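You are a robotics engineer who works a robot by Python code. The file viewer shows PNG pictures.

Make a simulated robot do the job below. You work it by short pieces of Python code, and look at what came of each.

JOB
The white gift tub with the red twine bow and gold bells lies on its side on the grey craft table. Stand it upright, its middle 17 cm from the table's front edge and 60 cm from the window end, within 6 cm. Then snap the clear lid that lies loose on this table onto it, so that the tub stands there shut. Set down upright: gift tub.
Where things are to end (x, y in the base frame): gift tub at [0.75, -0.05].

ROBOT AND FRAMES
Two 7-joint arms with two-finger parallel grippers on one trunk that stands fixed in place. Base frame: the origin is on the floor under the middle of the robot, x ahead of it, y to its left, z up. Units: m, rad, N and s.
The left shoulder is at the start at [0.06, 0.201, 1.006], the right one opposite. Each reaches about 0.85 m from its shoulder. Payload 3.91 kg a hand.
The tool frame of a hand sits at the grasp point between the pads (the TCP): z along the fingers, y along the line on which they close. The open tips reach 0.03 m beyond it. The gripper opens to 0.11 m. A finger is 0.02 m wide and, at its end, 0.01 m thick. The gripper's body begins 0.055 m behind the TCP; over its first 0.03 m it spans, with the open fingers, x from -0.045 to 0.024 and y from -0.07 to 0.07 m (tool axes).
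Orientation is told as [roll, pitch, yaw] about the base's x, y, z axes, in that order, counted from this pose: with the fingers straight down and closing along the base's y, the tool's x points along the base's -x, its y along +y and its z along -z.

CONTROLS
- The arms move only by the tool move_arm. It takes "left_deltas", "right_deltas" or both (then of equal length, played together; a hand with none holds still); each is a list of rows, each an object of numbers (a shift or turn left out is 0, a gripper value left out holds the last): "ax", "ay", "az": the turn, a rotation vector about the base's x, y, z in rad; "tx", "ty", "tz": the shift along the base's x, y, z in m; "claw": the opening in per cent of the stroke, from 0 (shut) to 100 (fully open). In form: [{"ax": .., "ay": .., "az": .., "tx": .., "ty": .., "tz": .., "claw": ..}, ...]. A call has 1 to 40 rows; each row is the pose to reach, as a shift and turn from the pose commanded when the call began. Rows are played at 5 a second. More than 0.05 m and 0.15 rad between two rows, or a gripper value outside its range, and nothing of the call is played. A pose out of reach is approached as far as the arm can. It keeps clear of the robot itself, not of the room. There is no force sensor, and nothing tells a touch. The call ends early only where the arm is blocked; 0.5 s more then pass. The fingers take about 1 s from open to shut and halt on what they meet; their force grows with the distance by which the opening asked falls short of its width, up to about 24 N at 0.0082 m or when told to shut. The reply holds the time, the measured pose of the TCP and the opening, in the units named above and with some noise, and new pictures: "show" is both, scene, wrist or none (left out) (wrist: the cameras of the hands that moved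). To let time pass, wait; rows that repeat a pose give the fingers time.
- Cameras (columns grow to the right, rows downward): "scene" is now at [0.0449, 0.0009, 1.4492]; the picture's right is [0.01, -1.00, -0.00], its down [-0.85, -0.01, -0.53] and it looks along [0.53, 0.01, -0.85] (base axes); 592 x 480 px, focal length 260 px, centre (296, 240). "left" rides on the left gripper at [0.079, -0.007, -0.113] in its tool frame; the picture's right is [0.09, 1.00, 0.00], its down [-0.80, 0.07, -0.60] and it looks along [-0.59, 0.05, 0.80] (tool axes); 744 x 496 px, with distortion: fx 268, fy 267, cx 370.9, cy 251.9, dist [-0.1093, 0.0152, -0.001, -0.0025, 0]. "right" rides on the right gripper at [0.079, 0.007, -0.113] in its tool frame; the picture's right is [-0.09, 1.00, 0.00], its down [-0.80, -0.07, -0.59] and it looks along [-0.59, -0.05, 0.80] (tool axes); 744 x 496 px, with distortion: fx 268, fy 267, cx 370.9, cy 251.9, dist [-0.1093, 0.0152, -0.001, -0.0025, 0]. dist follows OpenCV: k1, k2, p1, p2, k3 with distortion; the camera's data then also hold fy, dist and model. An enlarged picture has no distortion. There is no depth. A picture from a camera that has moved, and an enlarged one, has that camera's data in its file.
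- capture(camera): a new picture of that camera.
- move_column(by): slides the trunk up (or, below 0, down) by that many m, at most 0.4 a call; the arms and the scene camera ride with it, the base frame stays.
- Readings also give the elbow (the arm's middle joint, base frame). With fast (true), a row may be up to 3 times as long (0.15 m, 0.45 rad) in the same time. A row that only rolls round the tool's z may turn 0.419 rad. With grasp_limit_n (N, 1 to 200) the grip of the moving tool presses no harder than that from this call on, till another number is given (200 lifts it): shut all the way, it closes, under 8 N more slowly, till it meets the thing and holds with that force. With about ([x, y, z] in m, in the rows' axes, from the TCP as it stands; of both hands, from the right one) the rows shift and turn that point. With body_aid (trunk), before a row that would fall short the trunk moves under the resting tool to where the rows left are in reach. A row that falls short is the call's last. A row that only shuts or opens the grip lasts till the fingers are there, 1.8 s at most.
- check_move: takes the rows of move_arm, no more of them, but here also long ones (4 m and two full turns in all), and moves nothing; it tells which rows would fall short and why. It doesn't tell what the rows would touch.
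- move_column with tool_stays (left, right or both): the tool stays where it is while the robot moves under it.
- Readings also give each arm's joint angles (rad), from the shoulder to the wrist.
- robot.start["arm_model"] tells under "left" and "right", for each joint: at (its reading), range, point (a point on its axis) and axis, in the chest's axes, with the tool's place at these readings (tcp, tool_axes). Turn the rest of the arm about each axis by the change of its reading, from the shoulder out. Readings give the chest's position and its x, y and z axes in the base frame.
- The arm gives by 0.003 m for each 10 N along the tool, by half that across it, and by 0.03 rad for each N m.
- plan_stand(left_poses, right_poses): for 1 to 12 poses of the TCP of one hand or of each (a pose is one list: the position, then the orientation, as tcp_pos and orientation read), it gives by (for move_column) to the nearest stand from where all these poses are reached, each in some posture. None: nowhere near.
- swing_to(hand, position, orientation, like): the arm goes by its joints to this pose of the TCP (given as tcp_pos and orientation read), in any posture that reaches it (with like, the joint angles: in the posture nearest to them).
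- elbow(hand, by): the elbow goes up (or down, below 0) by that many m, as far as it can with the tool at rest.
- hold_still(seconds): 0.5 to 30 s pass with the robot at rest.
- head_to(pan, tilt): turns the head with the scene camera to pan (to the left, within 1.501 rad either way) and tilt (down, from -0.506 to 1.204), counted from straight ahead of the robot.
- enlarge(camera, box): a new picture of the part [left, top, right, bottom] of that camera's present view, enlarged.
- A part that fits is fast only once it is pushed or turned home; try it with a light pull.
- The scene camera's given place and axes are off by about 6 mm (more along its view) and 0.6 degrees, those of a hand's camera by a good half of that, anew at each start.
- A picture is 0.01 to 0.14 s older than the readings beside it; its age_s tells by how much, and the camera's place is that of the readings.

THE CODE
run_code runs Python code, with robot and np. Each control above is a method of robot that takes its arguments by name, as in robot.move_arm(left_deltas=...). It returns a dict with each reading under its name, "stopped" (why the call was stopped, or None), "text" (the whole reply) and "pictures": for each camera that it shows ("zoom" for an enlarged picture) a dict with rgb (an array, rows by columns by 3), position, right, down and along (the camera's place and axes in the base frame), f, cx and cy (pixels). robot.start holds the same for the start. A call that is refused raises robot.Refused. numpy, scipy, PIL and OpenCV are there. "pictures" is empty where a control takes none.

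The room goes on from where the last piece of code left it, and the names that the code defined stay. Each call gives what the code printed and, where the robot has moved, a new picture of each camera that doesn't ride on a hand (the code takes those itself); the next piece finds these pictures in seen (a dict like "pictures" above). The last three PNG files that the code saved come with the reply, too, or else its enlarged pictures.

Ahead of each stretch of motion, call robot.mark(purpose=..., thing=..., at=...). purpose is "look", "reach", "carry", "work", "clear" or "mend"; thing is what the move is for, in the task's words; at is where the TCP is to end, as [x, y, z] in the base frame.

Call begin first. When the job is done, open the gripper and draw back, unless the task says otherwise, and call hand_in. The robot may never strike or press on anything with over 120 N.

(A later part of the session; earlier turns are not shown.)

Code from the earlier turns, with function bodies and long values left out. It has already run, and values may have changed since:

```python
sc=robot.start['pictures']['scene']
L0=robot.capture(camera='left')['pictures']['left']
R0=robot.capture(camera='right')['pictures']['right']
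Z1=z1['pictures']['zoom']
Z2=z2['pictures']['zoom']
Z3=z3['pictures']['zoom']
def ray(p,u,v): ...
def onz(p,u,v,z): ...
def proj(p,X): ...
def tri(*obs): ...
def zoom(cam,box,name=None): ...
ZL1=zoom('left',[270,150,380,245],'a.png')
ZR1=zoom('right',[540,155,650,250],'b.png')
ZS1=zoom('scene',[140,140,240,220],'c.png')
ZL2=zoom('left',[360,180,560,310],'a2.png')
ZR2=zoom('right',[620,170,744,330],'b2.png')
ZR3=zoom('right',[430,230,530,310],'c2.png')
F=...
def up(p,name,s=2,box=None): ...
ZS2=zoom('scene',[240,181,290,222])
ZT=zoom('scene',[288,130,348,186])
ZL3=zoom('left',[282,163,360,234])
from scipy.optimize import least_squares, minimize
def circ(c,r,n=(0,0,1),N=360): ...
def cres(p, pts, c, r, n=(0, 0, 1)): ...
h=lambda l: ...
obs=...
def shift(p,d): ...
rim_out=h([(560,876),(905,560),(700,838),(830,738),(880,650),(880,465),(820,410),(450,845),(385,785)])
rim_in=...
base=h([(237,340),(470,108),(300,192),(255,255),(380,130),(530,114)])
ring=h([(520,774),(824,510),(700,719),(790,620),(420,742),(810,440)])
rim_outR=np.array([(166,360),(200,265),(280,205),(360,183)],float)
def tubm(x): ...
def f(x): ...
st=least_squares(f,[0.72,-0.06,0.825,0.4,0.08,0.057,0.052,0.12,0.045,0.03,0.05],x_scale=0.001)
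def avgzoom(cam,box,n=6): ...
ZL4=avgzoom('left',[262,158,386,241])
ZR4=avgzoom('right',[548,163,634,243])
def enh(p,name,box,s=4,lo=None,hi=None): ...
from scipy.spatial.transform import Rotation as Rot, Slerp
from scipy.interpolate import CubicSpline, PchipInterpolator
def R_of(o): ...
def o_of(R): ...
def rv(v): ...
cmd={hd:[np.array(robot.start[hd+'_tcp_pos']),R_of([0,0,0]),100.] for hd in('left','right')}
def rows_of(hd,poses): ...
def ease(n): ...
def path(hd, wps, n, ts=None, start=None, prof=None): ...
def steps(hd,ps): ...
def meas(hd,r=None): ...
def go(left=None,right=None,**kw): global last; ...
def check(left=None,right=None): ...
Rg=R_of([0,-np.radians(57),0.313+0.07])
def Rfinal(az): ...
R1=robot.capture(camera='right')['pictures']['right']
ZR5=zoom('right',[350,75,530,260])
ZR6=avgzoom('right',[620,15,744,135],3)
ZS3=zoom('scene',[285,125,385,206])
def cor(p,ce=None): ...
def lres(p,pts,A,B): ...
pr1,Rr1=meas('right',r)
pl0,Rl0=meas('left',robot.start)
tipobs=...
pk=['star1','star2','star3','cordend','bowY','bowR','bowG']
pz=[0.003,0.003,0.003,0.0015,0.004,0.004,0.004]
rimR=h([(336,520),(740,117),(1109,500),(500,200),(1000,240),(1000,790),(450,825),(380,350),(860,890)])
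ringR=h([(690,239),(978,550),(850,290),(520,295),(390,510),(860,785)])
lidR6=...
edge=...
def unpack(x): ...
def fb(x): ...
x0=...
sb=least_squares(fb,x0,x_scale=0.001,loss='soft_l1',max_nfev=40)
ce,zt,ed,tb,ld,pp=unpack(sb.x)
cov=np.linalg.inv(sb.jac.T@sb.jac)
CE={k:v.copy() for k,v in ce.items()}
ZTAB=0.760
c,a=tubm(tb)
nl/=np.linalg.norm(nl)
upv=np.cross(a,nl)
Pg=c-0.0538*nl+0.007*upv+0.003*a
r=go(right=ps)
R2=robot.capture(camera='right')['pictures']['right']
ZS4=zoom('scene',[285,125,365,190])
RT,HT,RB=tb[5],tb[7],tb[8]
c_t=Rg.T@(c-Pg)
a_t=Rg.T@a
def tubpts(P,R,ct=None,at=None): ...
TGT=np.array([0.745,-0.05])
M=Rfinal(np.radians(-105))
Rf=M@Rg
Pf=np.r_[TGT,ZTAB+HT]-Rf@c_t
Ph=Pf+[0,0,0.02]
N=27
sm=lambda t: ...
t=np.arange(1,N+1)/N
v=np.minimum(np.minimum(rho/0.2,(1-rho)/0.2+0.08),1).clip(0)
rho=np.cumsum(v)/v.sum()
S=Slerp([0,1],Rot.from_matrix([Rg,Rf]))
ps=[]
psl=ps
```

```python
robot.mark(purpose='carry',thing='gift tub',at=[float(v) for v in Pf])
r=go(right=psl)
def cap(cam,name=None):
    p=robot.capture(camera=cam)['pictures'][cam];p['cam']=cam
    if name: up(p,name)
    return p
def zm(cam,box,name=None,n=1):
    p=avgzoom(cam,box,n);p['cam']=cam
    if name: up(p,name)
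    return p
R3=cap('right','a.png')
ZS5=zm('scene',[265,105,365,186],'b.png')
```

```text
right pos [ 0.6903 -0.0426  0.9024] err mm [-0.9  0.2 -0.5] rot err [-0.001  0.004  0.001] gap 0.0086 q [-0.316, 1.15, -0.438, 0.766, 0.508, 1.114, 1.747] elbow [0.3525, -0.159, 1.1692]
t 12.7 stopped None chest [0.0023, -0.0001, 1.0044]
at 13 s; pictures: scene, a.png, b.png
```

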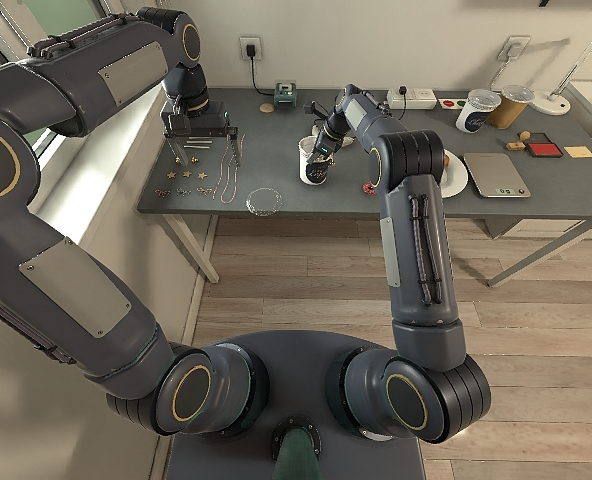

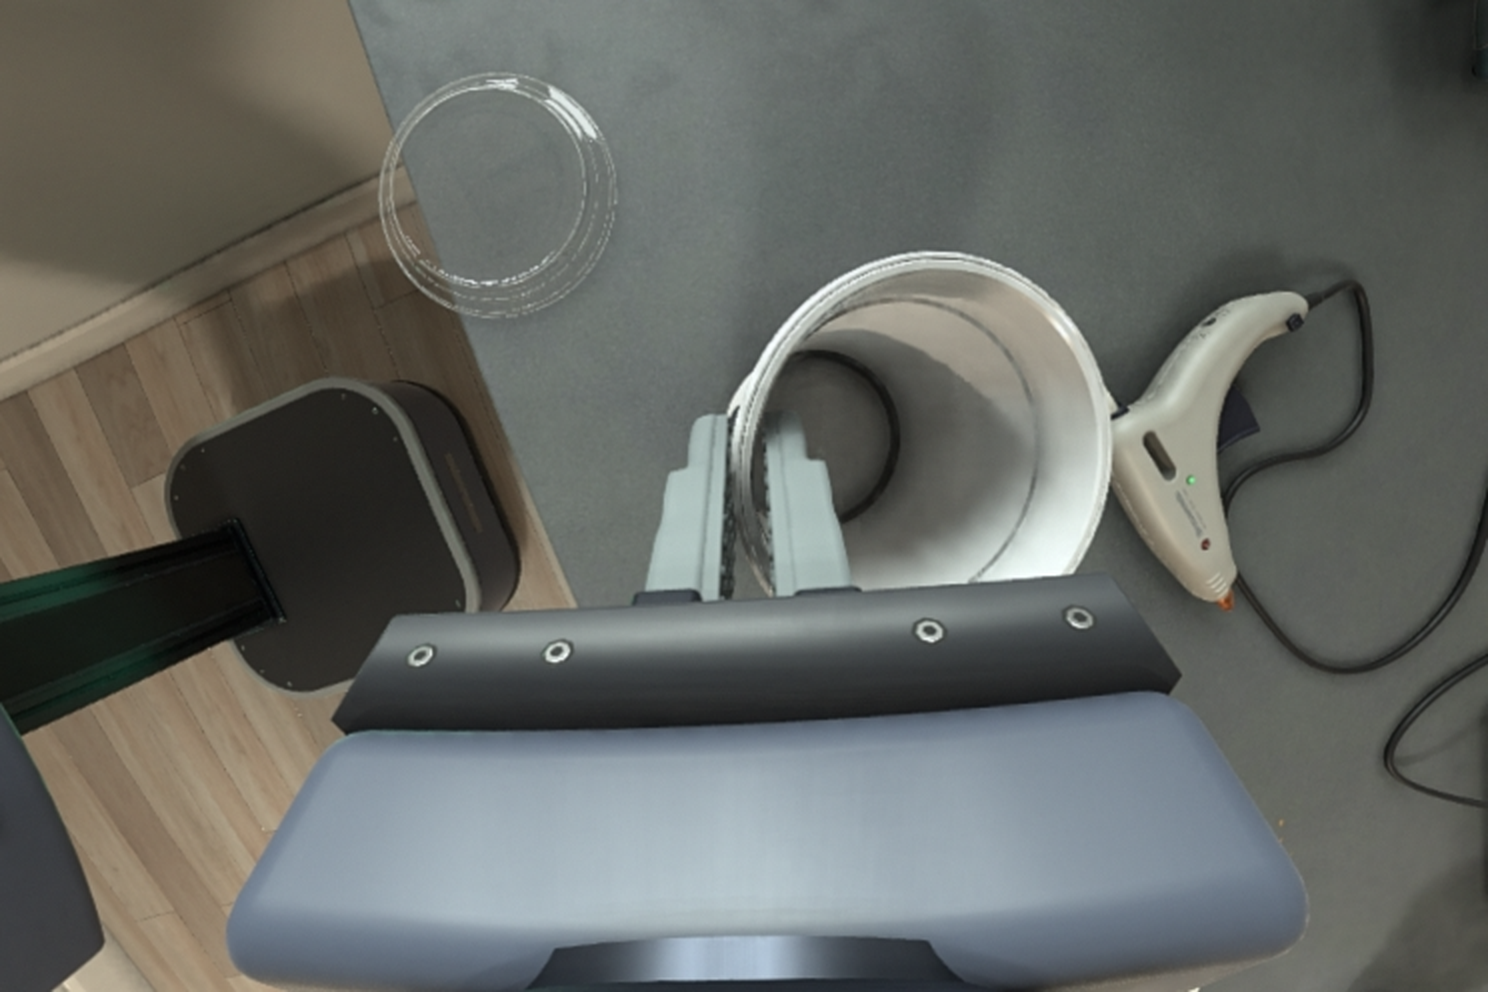

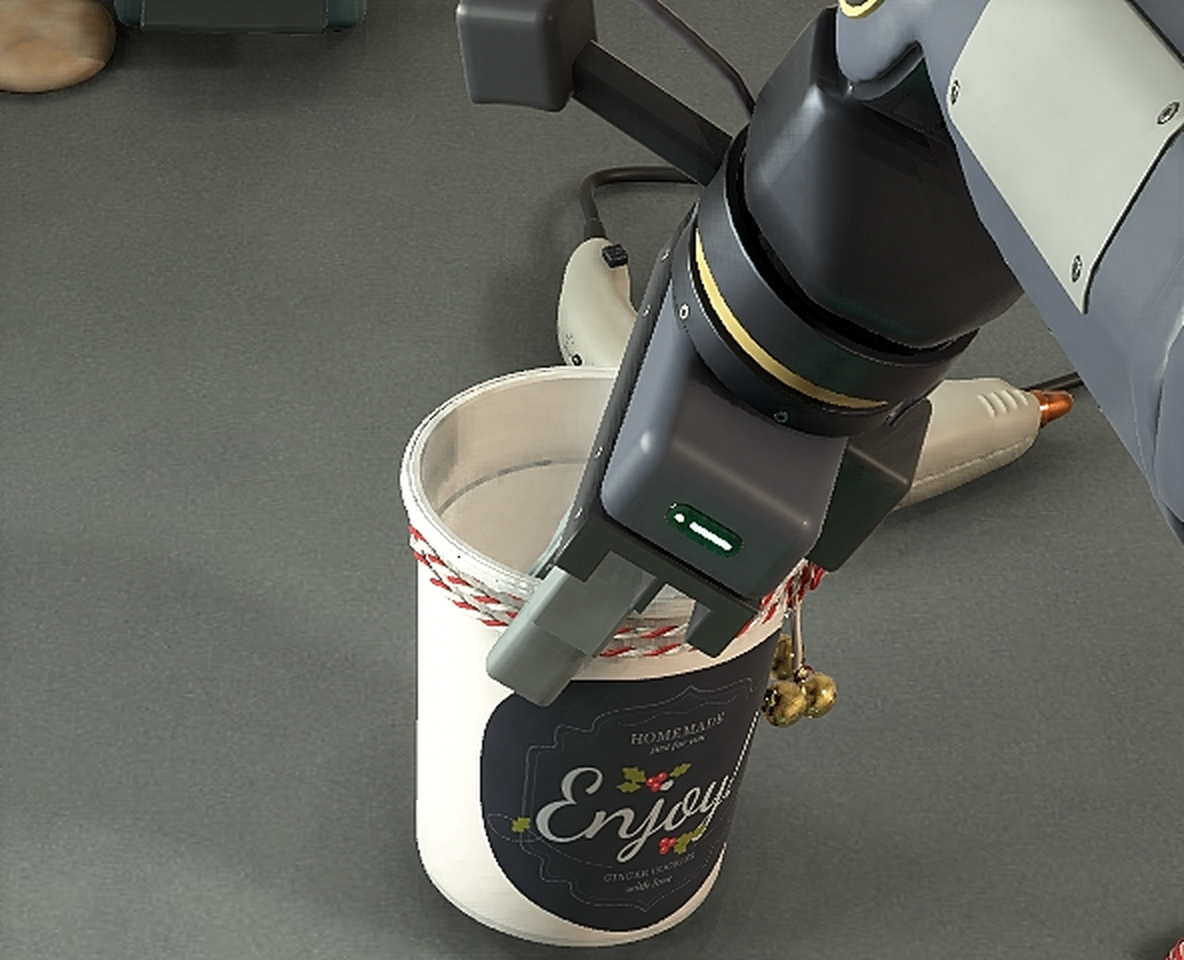

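```python
ZR7=zm('right',[350,115,570,305],'a.png')
ZR8=zm('right',[180,25,320,170],'b.png',3)
ZS6=zm('scene',[285,128,345,192],'c.png')
```

```text
at 13 s; pictures: a.png, b.png, c.png
```

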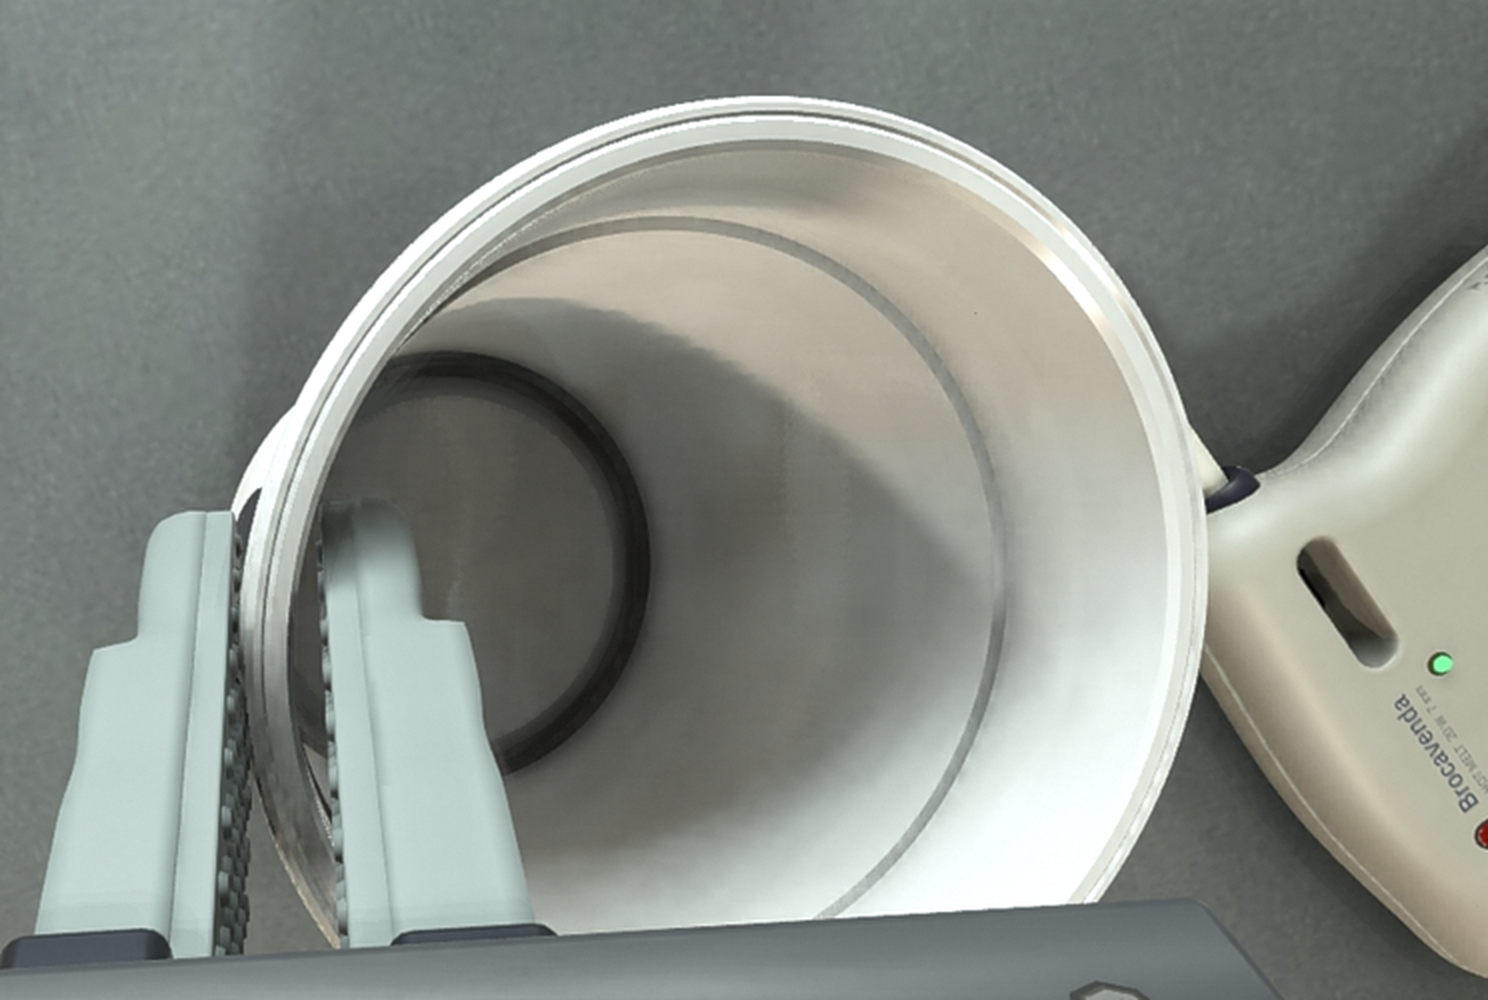

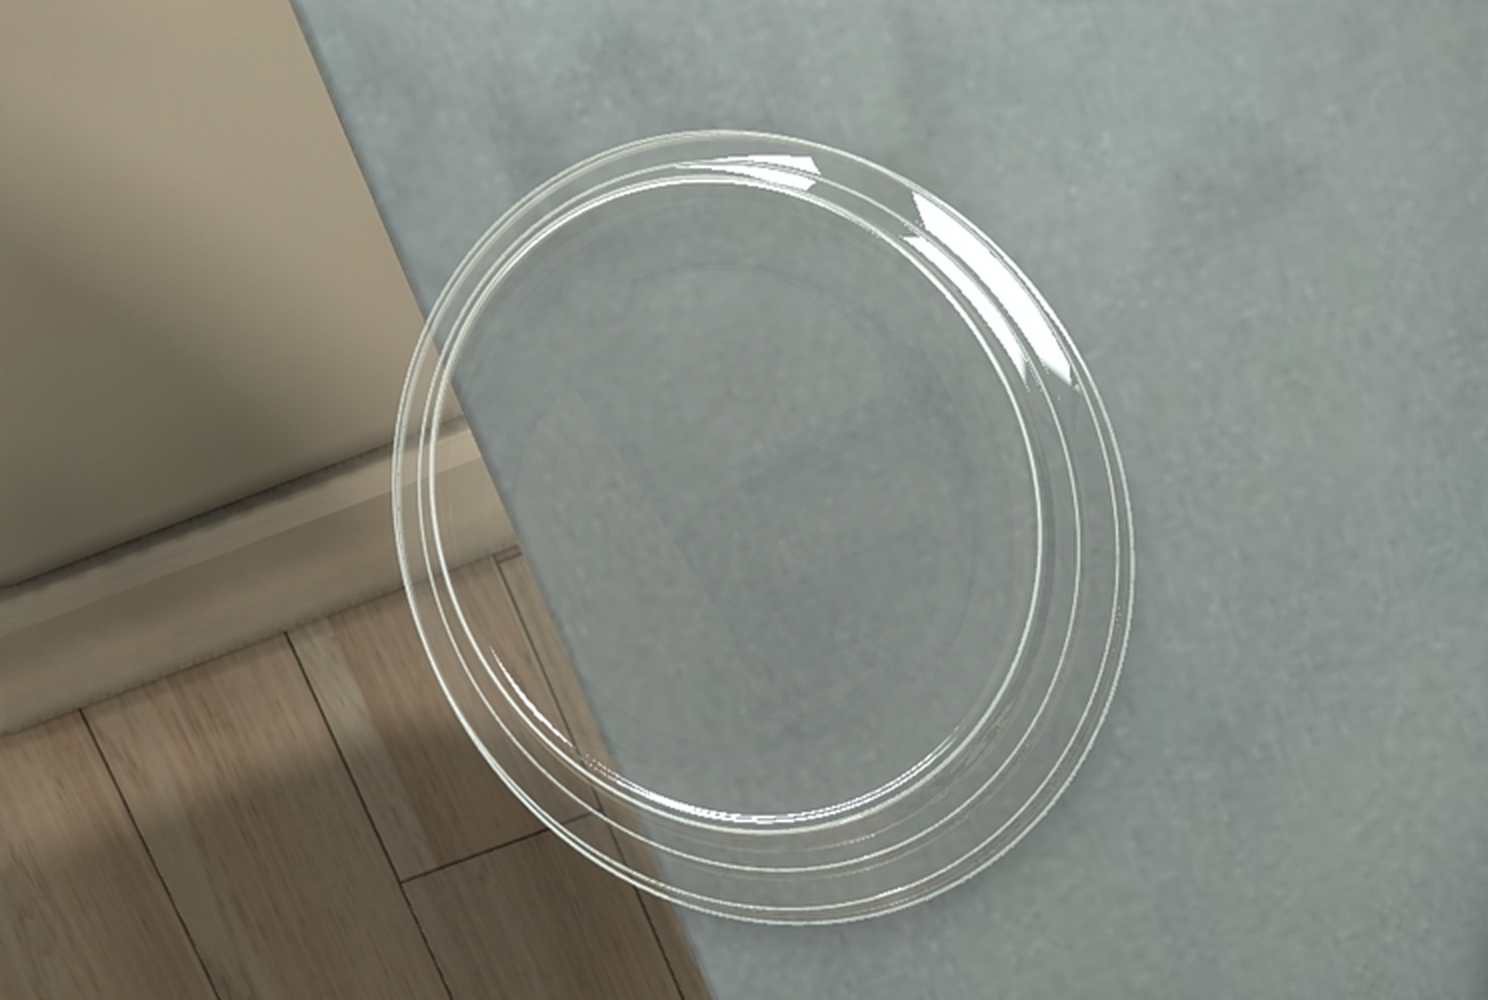

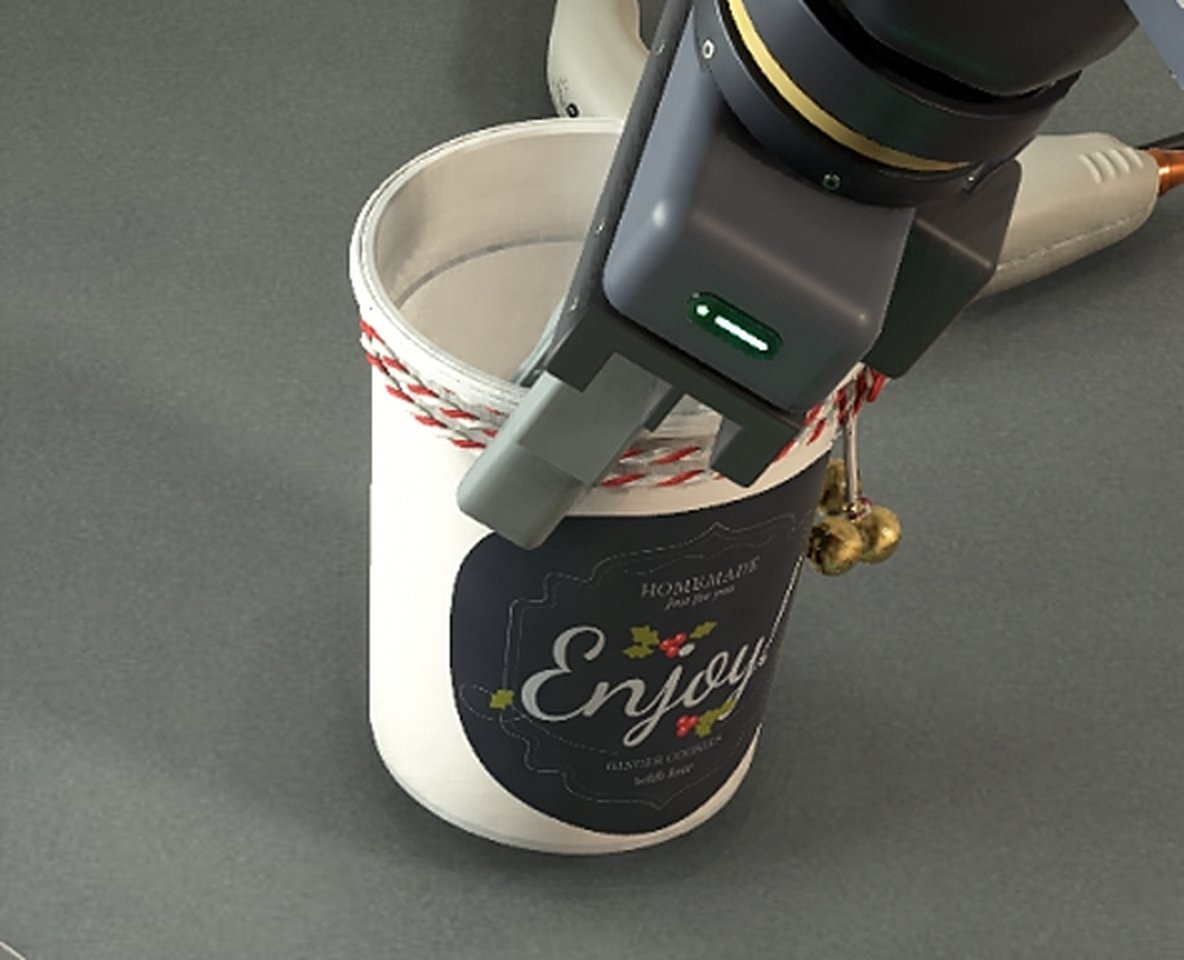

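```python
rim7=h([(780,96),(1208,560),(241,580),(500,178),(1050,210),(1160,370),(1160,790),(330,345),(290,880)])
ring7=h([(660,222),(999,560),(850,283),(950,400),(930,825),(520,250)])
flo7=h([(650,570),(450,351),(590,415),(590,720),(512,773)])
flo5=h([(762,610),(580,421),(700,470),(450,478),(700,750),(400,580)])
rim6=h([(351,250),(570,117),(440,150),(380,197)])
rimin6=h([(376,250),(570,136),(450,167),(440,346),(500,377)])
base6=h([(580,853),(450,830),(390,780),(700,825),(740,780)])
lid8={'A':h([(1134,560),(790,924),(1030,835),(600,866)]),'B':h([(1118,550),(790,909),(1015,825)]),'C':h([(1080,530),(780,871),(419,480),(720,163)]),'D':h([(1040,510),(770,831),(432,480),(710,178)])}
edge.append((ZR8,h([(294,10),(708,990)])))
def ax2(rx,ry): 
    v=np.array([rx,ry,-1.]);return v/np.linalg.norm(v)
def fb2(x):
    r=list(fb(x[:56]));ce,zt,ed,tb,ld,pp=unpack(x);C=lambda p:cor(p,ce)
    c,a=tubm(tb);_,_,cz,yaw,tilt,R,Ri,H,Rb,dr,Rr=tb
    c2=x[56:59];a2=ax2(*x[59:61]);Hf,Rfl=x[61:63]
    Q=C(ZR7);S=C(ZS6)
    r+=list(cres(C(ZR5),flo5,c+a*Hf,Rfl,a)/2)+[(Hf-(H-0.003))/0.003]
    r+=list(cres(Q,rim7,c2+a2*.003,R,a2)/2)+list(cres(Q,ring7,c2+a2*dr,Rr,a2)/2)+list(cres(Q,flo7,c2+a2*Hf,Rfl,a2)/2)
    r+=list(cres(S,rim6,c2+a2*.003,R,a2)/2)+list(cres(S,rimin6,c2,Ri,a2)/2)+list(cres(S,base6,c2+a2*H,Rb,a2)/2)
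    for i,k in enumerate('ABCD'): r+=list(cres(C(ZR8),lid8[k],[ld[0],ld[1],zt+ld[2+2*i]],ld[3+2*i])/2)
    return np.array(r)
sb2=least_squares(fb2,np.r_[sb.x,0.745,-0.05,0.906,-0.1,0,0.122,0.043],x_scale=0.001,loss='soft_l1',max_nfev=30)
ce,zt,ed,tb,ld,pp=unpack(sb2.x)
print({k:v.round(4) for k,v in ce.items()});print('zt',zt,'edge',ed);print('tub',tb.round(4));print('lid',ld.round(4));print(np.sqrt((sb2.fun**2).mean()),np.abs(sb2.fun).max())
print(sb2.x[56:].round(4));print(sb2.fun[len(sb.fun):].round(1))
c2=sb2.x[56:59];a2=ax2(*sb2.x[59:61]);print('base',c2+a2*tb[7],'low',circ(c2+a2*tb[7],tb[8],a2)[:,2].min())
```

```text
{'scene': array([-0.0024,  0.0013, -0.0013, -0.0054,  0.    , -0.0056]), 'left': array([-0.0001,  0.0001, -0.0035,  0.0011, -0.0012,  0.0025]), 'right': array([-0.0018, -0.0052,  0.0019, -0.0062, -0.0011, -0.0002])}
zt 0.7593240605522318 edge [ 0.58101591 -0.00233658]
tub [ 0.7259 -0.0711  0.8184  0.3172  0.1073  0.0587  0.0524  0.1258  0.0453  0.0264  0.0505]
lid [0.6206 0.121  0.0006 0.0606 0.0041 0.0587 0.0062 0.0528 0.0114 0.0476]
0.7453507265890208 2.504532110938807
[ 0.7442 -0.0527  0.8954 -0.1137  0.0444  0.1226  0.0443]
[ 0.5  0.1  0.3 -0.2 -0.8 -0.2  0.6 -0.6 -0.1  0.7  1.8  0.2 -0.4 -0.1 -0.5  1.3 -0.1 -0.5  0.6 -0.5 -0.5 -1.6  1.9  1.3 -0.1  0.9 -0.3  0.3  0.1 -0.9  2.1
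  0.3 -1.4  0.2 -1.9 -2.5  0.2  0.2 -0.8  1.1  0.8 -0.1 -0.4  0.5  0.5 -0.4 -0.2  0.5  0.5 -0.8  0.1  0.3 -0.5  0.4 -0.1  0.3 -0.   0.3]
base [ 0.72996091 -0.04716936  0.77049558] low 0.765003837743285
at 13 s; pictures: none, as the robot has not moved
```

```python
CE={k:v.copy() for k,v in ce.items()};ZTAB=0.7595
RT,HT,RB=tb[5],tb[7],tb[8]
Pc,Rc,_=cmd['right']
b2=c2+a2*HT
w=np.cross(a2,[0,0,-1.]);w=w/np.linalg.norm(w)*np.arccos(-a2[2])
bT=np.array([0.740,-0.05,ZTAB])
ps=[]
e1=np.r_[ease(6),1,1];e2=ease(8)
for s1,s2 in zip(e1,e2):
    Mr=rv(w*s1);b=np.r_[b2[:2]+(bT-b2)[:2]*s1,b2[2]+(bT[2]-b2[2])*s2]
    ps.append((b+Mr@(Pc-b2),Mr@Rc,0))
    print(ps[-1][0].round(4),round(circ(b,RB,Mr@a2)[:,2].min()-ZTAB,4))
robot.mark(purpose='carry',thing='gift tub',at=[float(v) for v in ps[-1][0]])
r=go(right=ps)
ZS7=zm('scene',[285,128,345,192],'a.png')
robot.mark(purpose='clear',thing='gift tub',at=[float(v) for v in ps[-1][0]])
r=go(right=[(ps[-1][0],ps[-1][1],28)])
ZS8=zm('scene',[285,128,345,192],'b.png')
ZR9=zm('right',[330,100,590,310],'c.png')
```

```text
[ 0.6909 -0.0426  0.9022] 0.0055
[ 0.69   -0.0421  0.9001] 0.0053
[ 0.6888 -0.0414  0.897 ] 0.0049
[ 0.6877 -0.0406  0.8935] 0.0041
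[ 0.6869 -0.0401  0.8902] 0.003
[ 0.6866 -0.0399  0.888 ] 0.0016
[ 0.6866 -0.0399  0.8868] 0.0004
[ 0.6866 -0.0399  0.8864] 0.0
right pos [ 0.6862 -0.0394  0.8854] err mm [-0.4  0.5 -1. ] rot err [-0.001  0.001  0.002] gap 0.0086 q [-0.368, 1.096, -0.442, 0.962, 0.499, 0.885, 1.667] elbow [0.3393, -0.1535, 1.1883]
t 14.6 stopped None chest [0.0021, -0.0001, 1.0044]
right pos [ 0.6863 -0.039   0.8855] err mm [-0.3  0.9 -0.9] rot err [-0.001  0.002  0.003] gap 0.0308 q [-0.368, 1.096, -0.442, 0.958, 0.499, 0.888, 1.669] elbow [0.342, -0.1527, 1.187]
t 15.6 stopped None chest [0.0021, -0.0001, 1.0044]
at 16 s; pictures: scene, a.png, b.png, c.png
```

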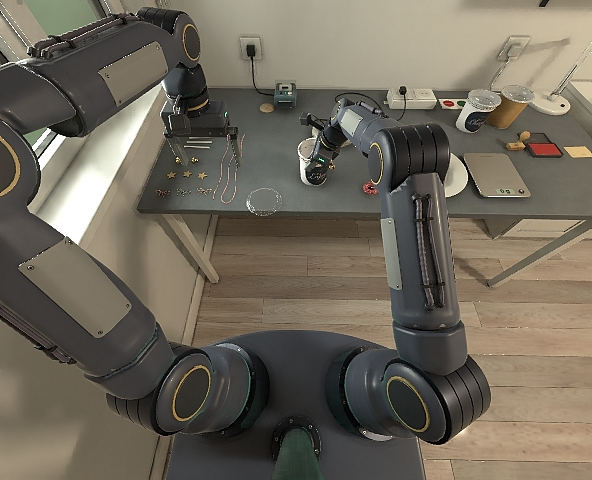

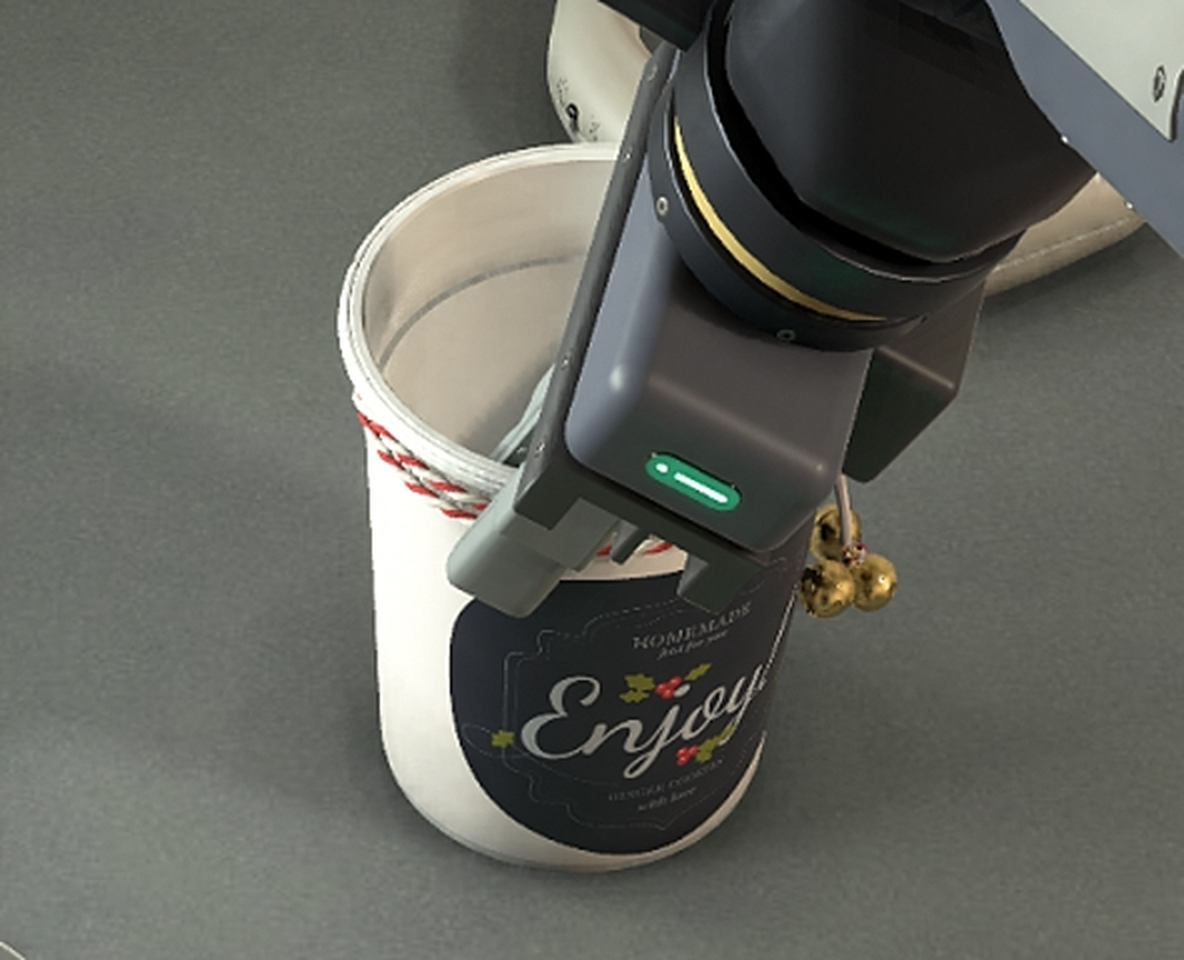

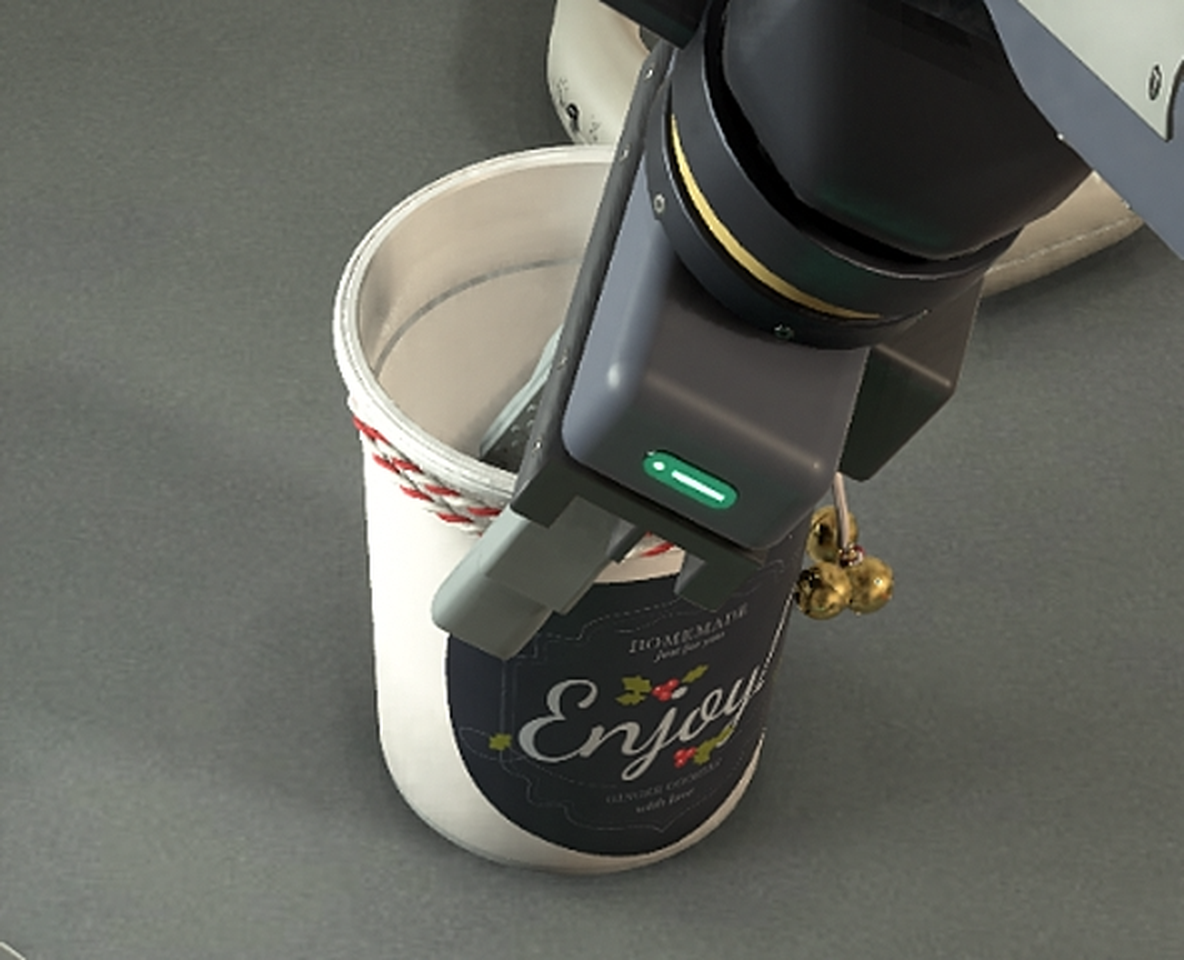

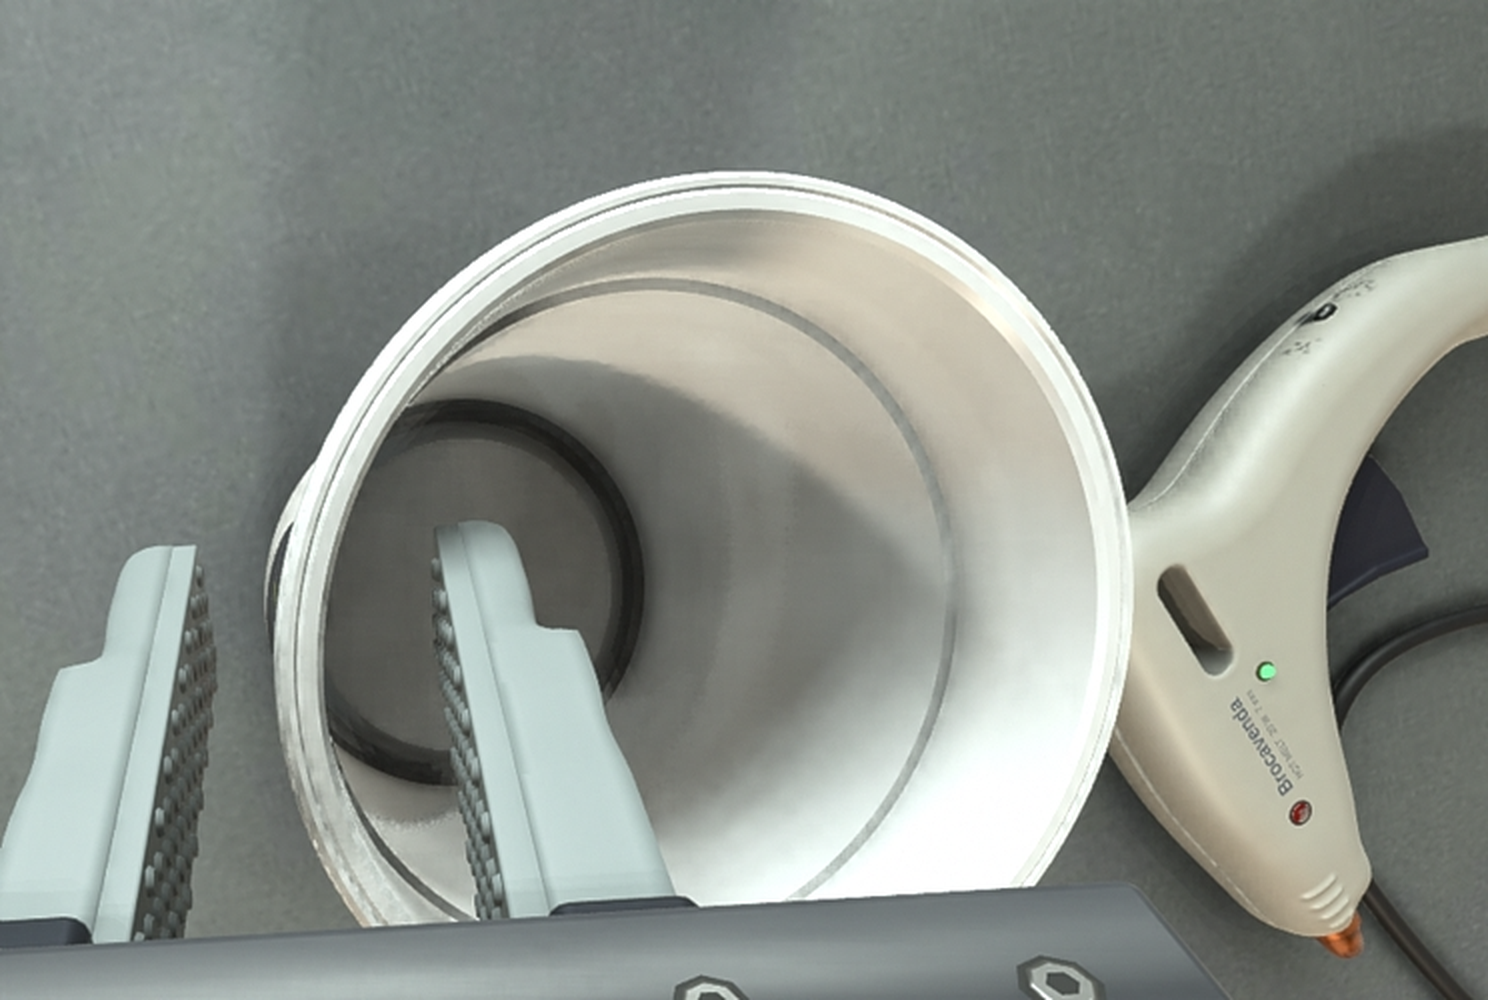

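```python
Pc,Rc,g=cmd['right']
Rw=R_of([0,np.radians(30),np.radians(-135)])
Pw=np.array([0.695,-0.14,0.98])
ps=path('right',[(Pc-0.05*Rc[:,2]+[0,0,0.004],Rc,30),(Pw,Rw,60)],11,ts=[0,0.35,1])
print(steps('right',ps))
rr=check(right=ps+[(np.array([0.74,-0.05,0.885])-0.03*Rw[:,2],Rw,60)])
if 'every row' in rr['text']:
    robot.mark(purpose='clear',thing='gift tub',at=[float(v) for v in Pw])
    r=go(right=ps)
    R4=cap('right','a.png')
    ZS9=zm('scene',[285,128,345,192],'b.png',3)
```

```text
(np.float64(0.01998255517066078), 0.12354400502993829)
every row is in reach
right pos [ 0.6936 -0.1384  0.9782] err mm [-1.4  1.6 -1.8] rot err [-0.001  0.004  0.002] gap 0.066 q [-0.323, 0.925, -0.581, 0.935, 0.56, 1.04, 2.112] elbow [0.316, -0.1917, 1.2295]
t 18.9 stopped None chest [0.0021, -0.0003, 1.0044]
at 19 s; pictures: scene, a.png, b.png
```

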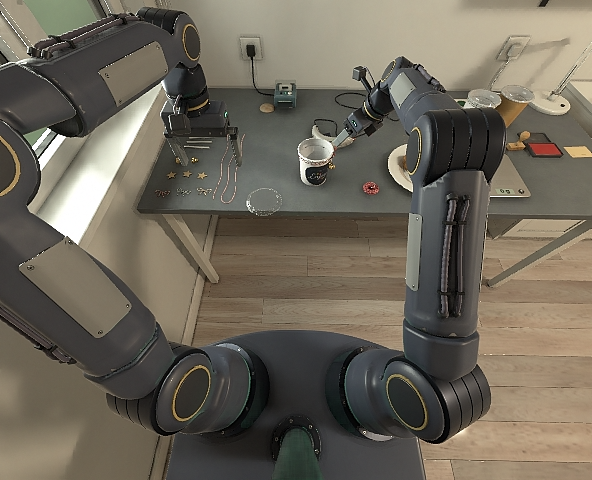

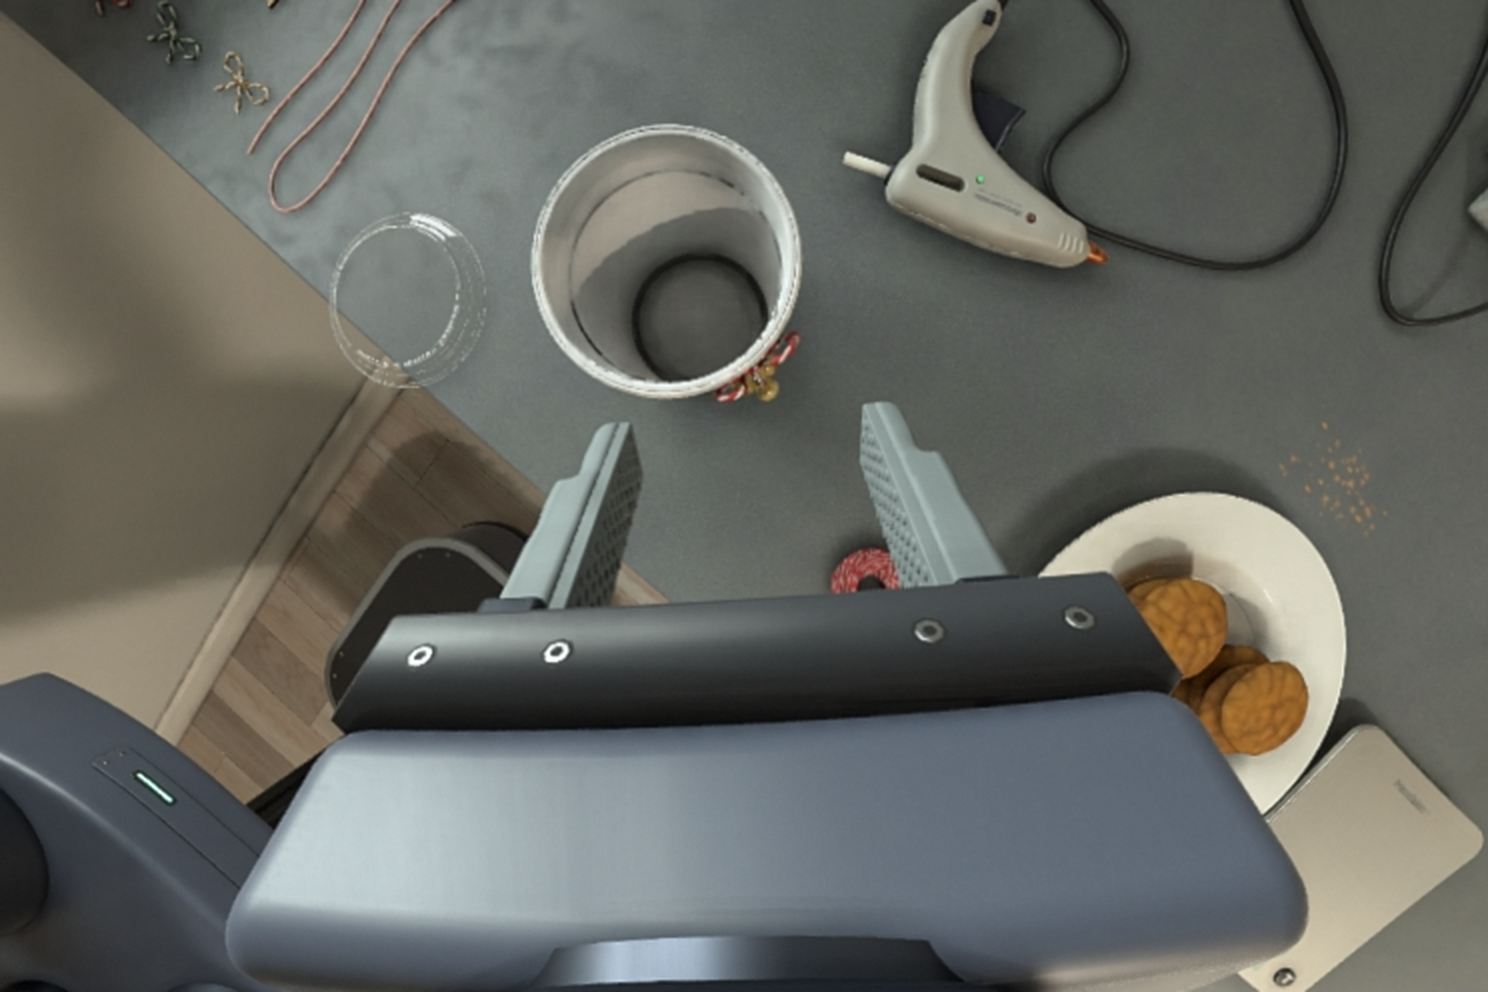

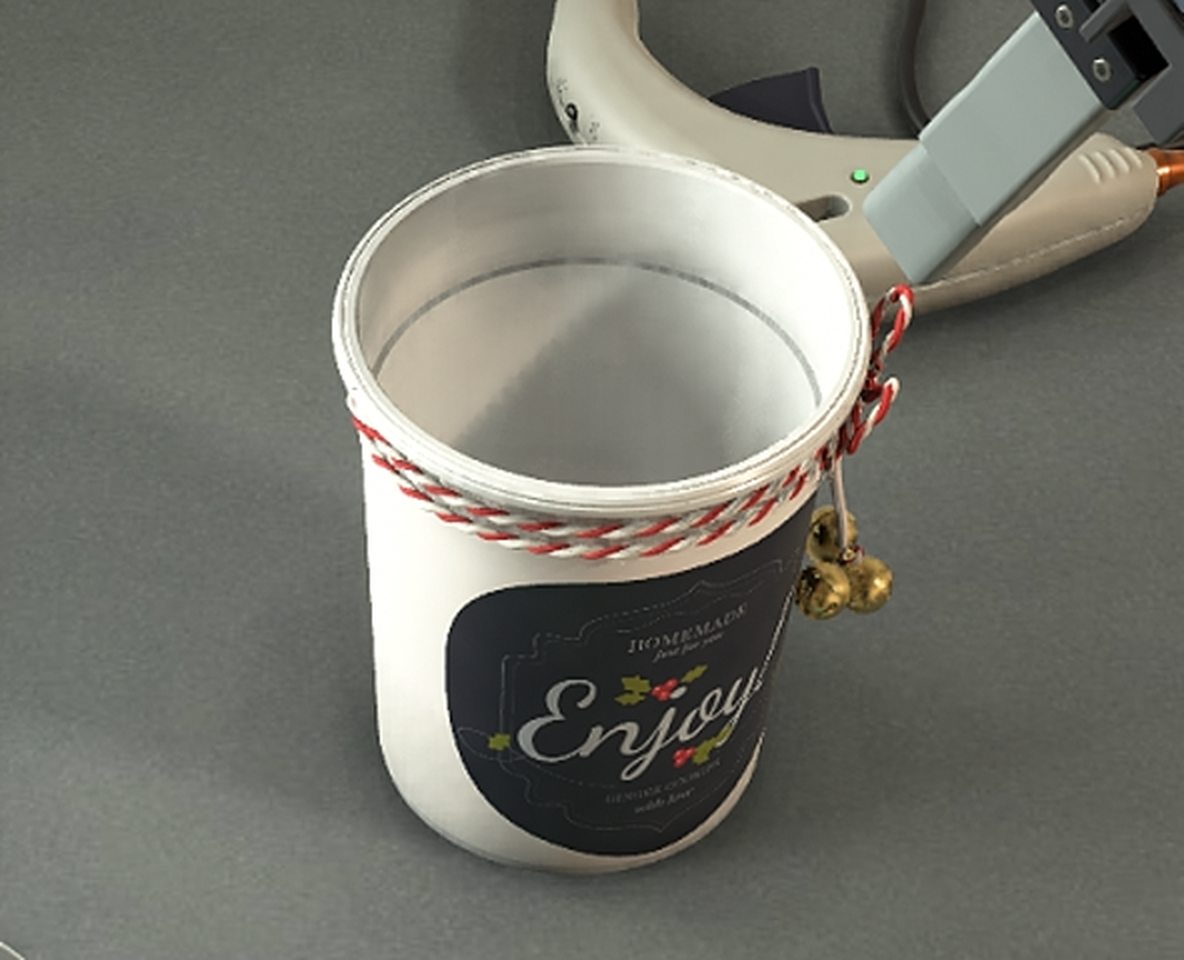

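```python
ZR10=zm('right',[250,50,420,215],'a.png',3)
def hand_h(yaw=0,pitch_up=0,side=1):
    z=np.array([np.cos(yaw)*np.cos(pitch_up),np.sin(yaw)*np.cos(pitch_up),np.sin(pitch_up)])
    x=side*np.array([-np.sin(yaw),np.cos(yaw),0]);return np.stack([x,np.cross(z,x),z],1)
for side in (1,-1):
    Rl=hand_h(0,0,side)
    ps=path('left',[(np.array([0.505,0.121,0.765]),Rl,35)],24)
    print(side,steps('left',ps))
    check(left=ps+[(np.array([0.546,0.121,0.765]),Rl,35),(np.array([0.546,0.121,0.85]),Rl,0),(np.array([0.668,-0.03,0.92]),hand_h(-0.3,0,side),0),(np.array([0.668,-0.03,0.90]),hand_h(-0.3,0.4,side),0)])
sc['cam']='scene'
# window sill front edge: intersect the two viewing planes
def plane(p,q1,q2):
    o,d1=ray(p,*q1);_,d2=ray(p,*q2);n=np.cross(d1,d2);return n/np.linalg.norm(n),o
for y in (0.55,0.58,0.6,0.62,0.65,0.7):
    out=[]
    for p,q in((sc,(150,112)),(sc,(88,243)),(L0,(560,320)),(L0,(700,100))):
        o,d=ray(p,*q);out.append((o+d*(y-o[1])/d[1]).round(3))
    print(y,out)
```

```text
1 (np.float64(0.02063995431716735), 0.1366867088598545)
every row is in reach
-1 (np.float64(0.02063995431716735), 0.1366867088598545)
every row is in reach
0.55 [array([0.942, 0.55 , 0.887]), array([0.39 , 0.55 , 0.868]), array([0.733, 0.55 , 0.908]), array([0.386, 0.55 , 0.899])]
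0.58 [array([0.991, 0.58 , 0.856]), array([0.409, 0.58 , 0.836]), array([0.76 , 0.58 , 0.885]), array([0.384, 0.58 , 0.875])]
0.6 [array([1.024, 0.6  , 0.836]), array([0.422, 0.6  , 0.815]), array([0.778, 0.6  , 0.869]), array([0.383, 0.6  , 0.859])]
0.62 [array([1.057, 0.62 , 0.815]), array([0.434, 0.62 , 0.794]), array([0.796, 0.62 , 0.854]), array([0.381, 0.62 , 0.843])]
0.65 [array([1.106, 0.65 , 0.785]), array([0.453, 0.65 , 0.762]), array([0.823, 0.65 , 0.83 ]), array([0.379, 0.65 , 0.819])]
0.7 [array([1.188, 0.7  , 0.734]), array([0.484, 0.7  , 0.709]), array([0.868, 0.7  , 0.792]), array([0.376, 0.7  , 0.779])]
at 19 s; pictures: scene, a.png
```

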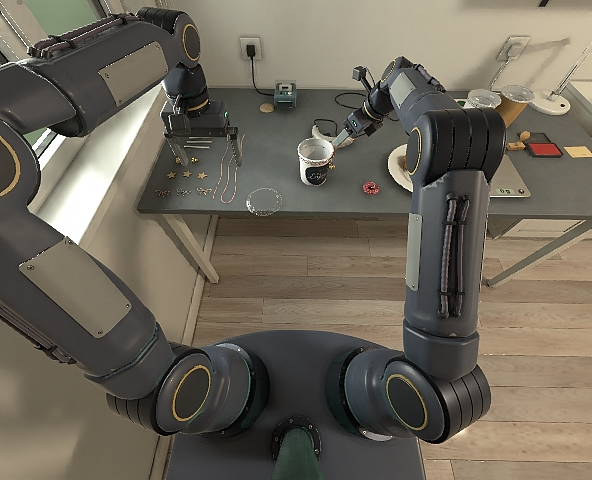

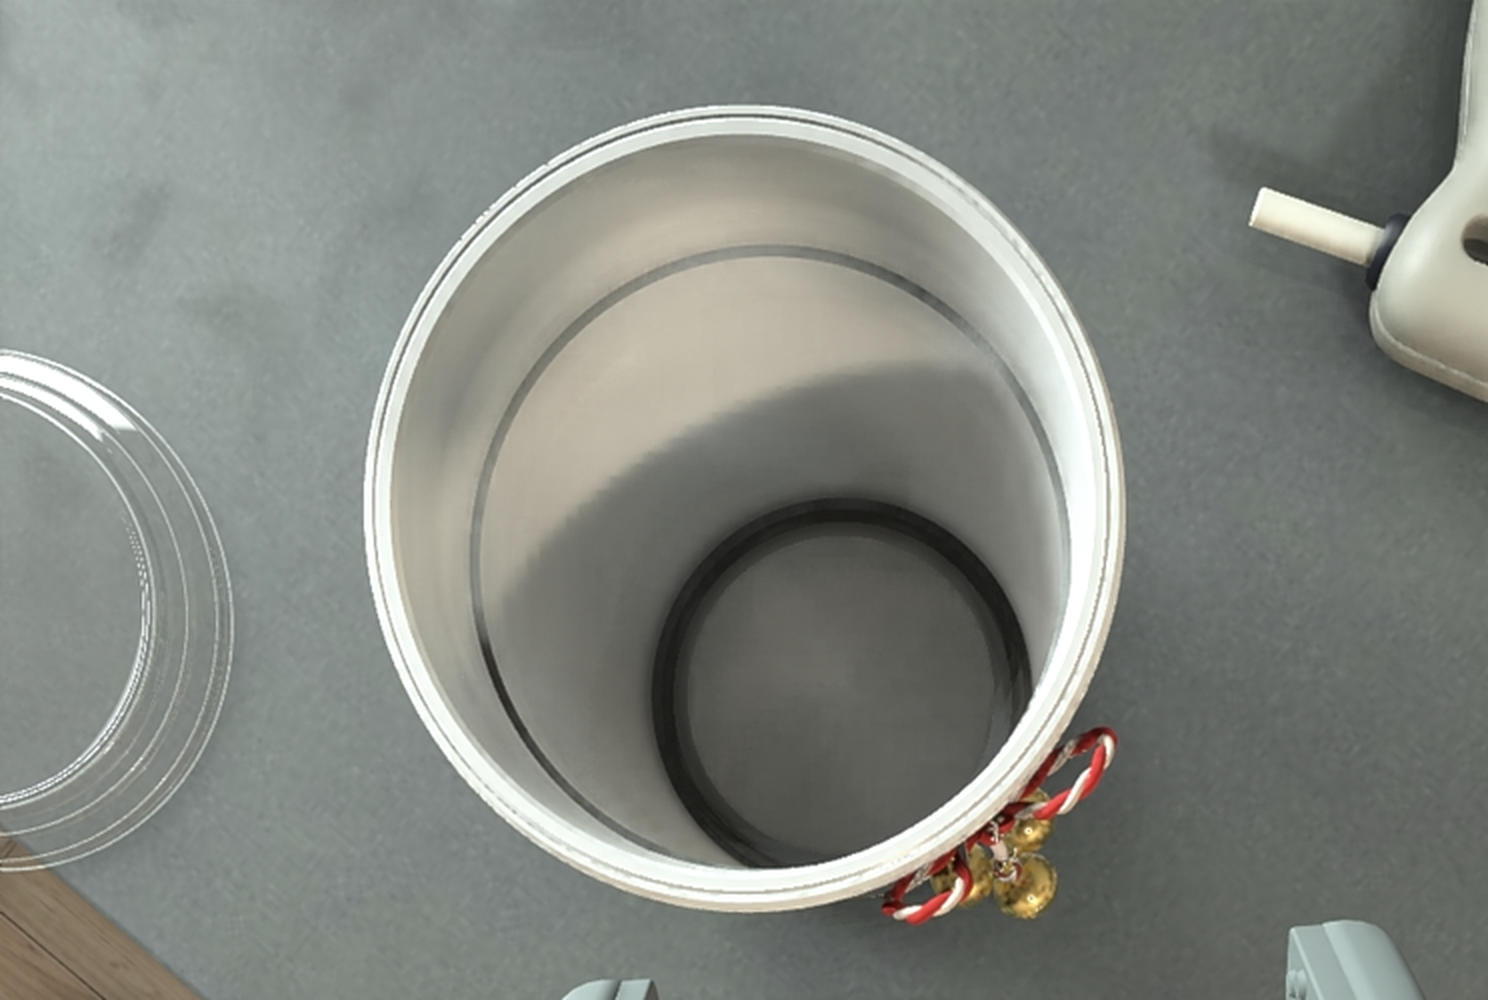

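```python
Rl=hand_h(0,0,1)
P0,R0l,_=cmd['left'];P1=np.array([0.505,0.121,0.765])
roll=Rot.from_matrix((R_of([0,-np.pi/2,0])).T@Rl).as_rotvec();print(roll)
N=21;t=np.arange(1,N+1)/N
v=np.minimum(np.minimum(t/0.22,(1-t)/0.22+0.15),1);u=np.cumsum(v)/v.sum()
ps=[(P0+(P1-P0)*k,R_of([0,-np.pi/2*k,0])@rv(roll*k),100+(32-100)*min(1,k*1.3)) for k in u]
print(steps('left',ps));rr=check(left=ps)
if 'every row' in rr['text']:
    robot.mark(purpose='reach',thing='clear lid',at=[0.546,0.121,0.765])
    r=go(left=ps)
    L1=cap('left','a.png')
```

```text
[-0.         -0.          1.57079633]
(np.float64(0.01853448355232726), 0.13016601039873893)
left hand would fall short: row 15, 16 (row 15: joint 5 at its end (1 is at the shoulder); short by 0.011 m and 0.07 rad; another posture of the arm reaches the last pose; with body_aid the robot looks for a place from which the rows are in reach)
at 19 s; pictures: scene
```

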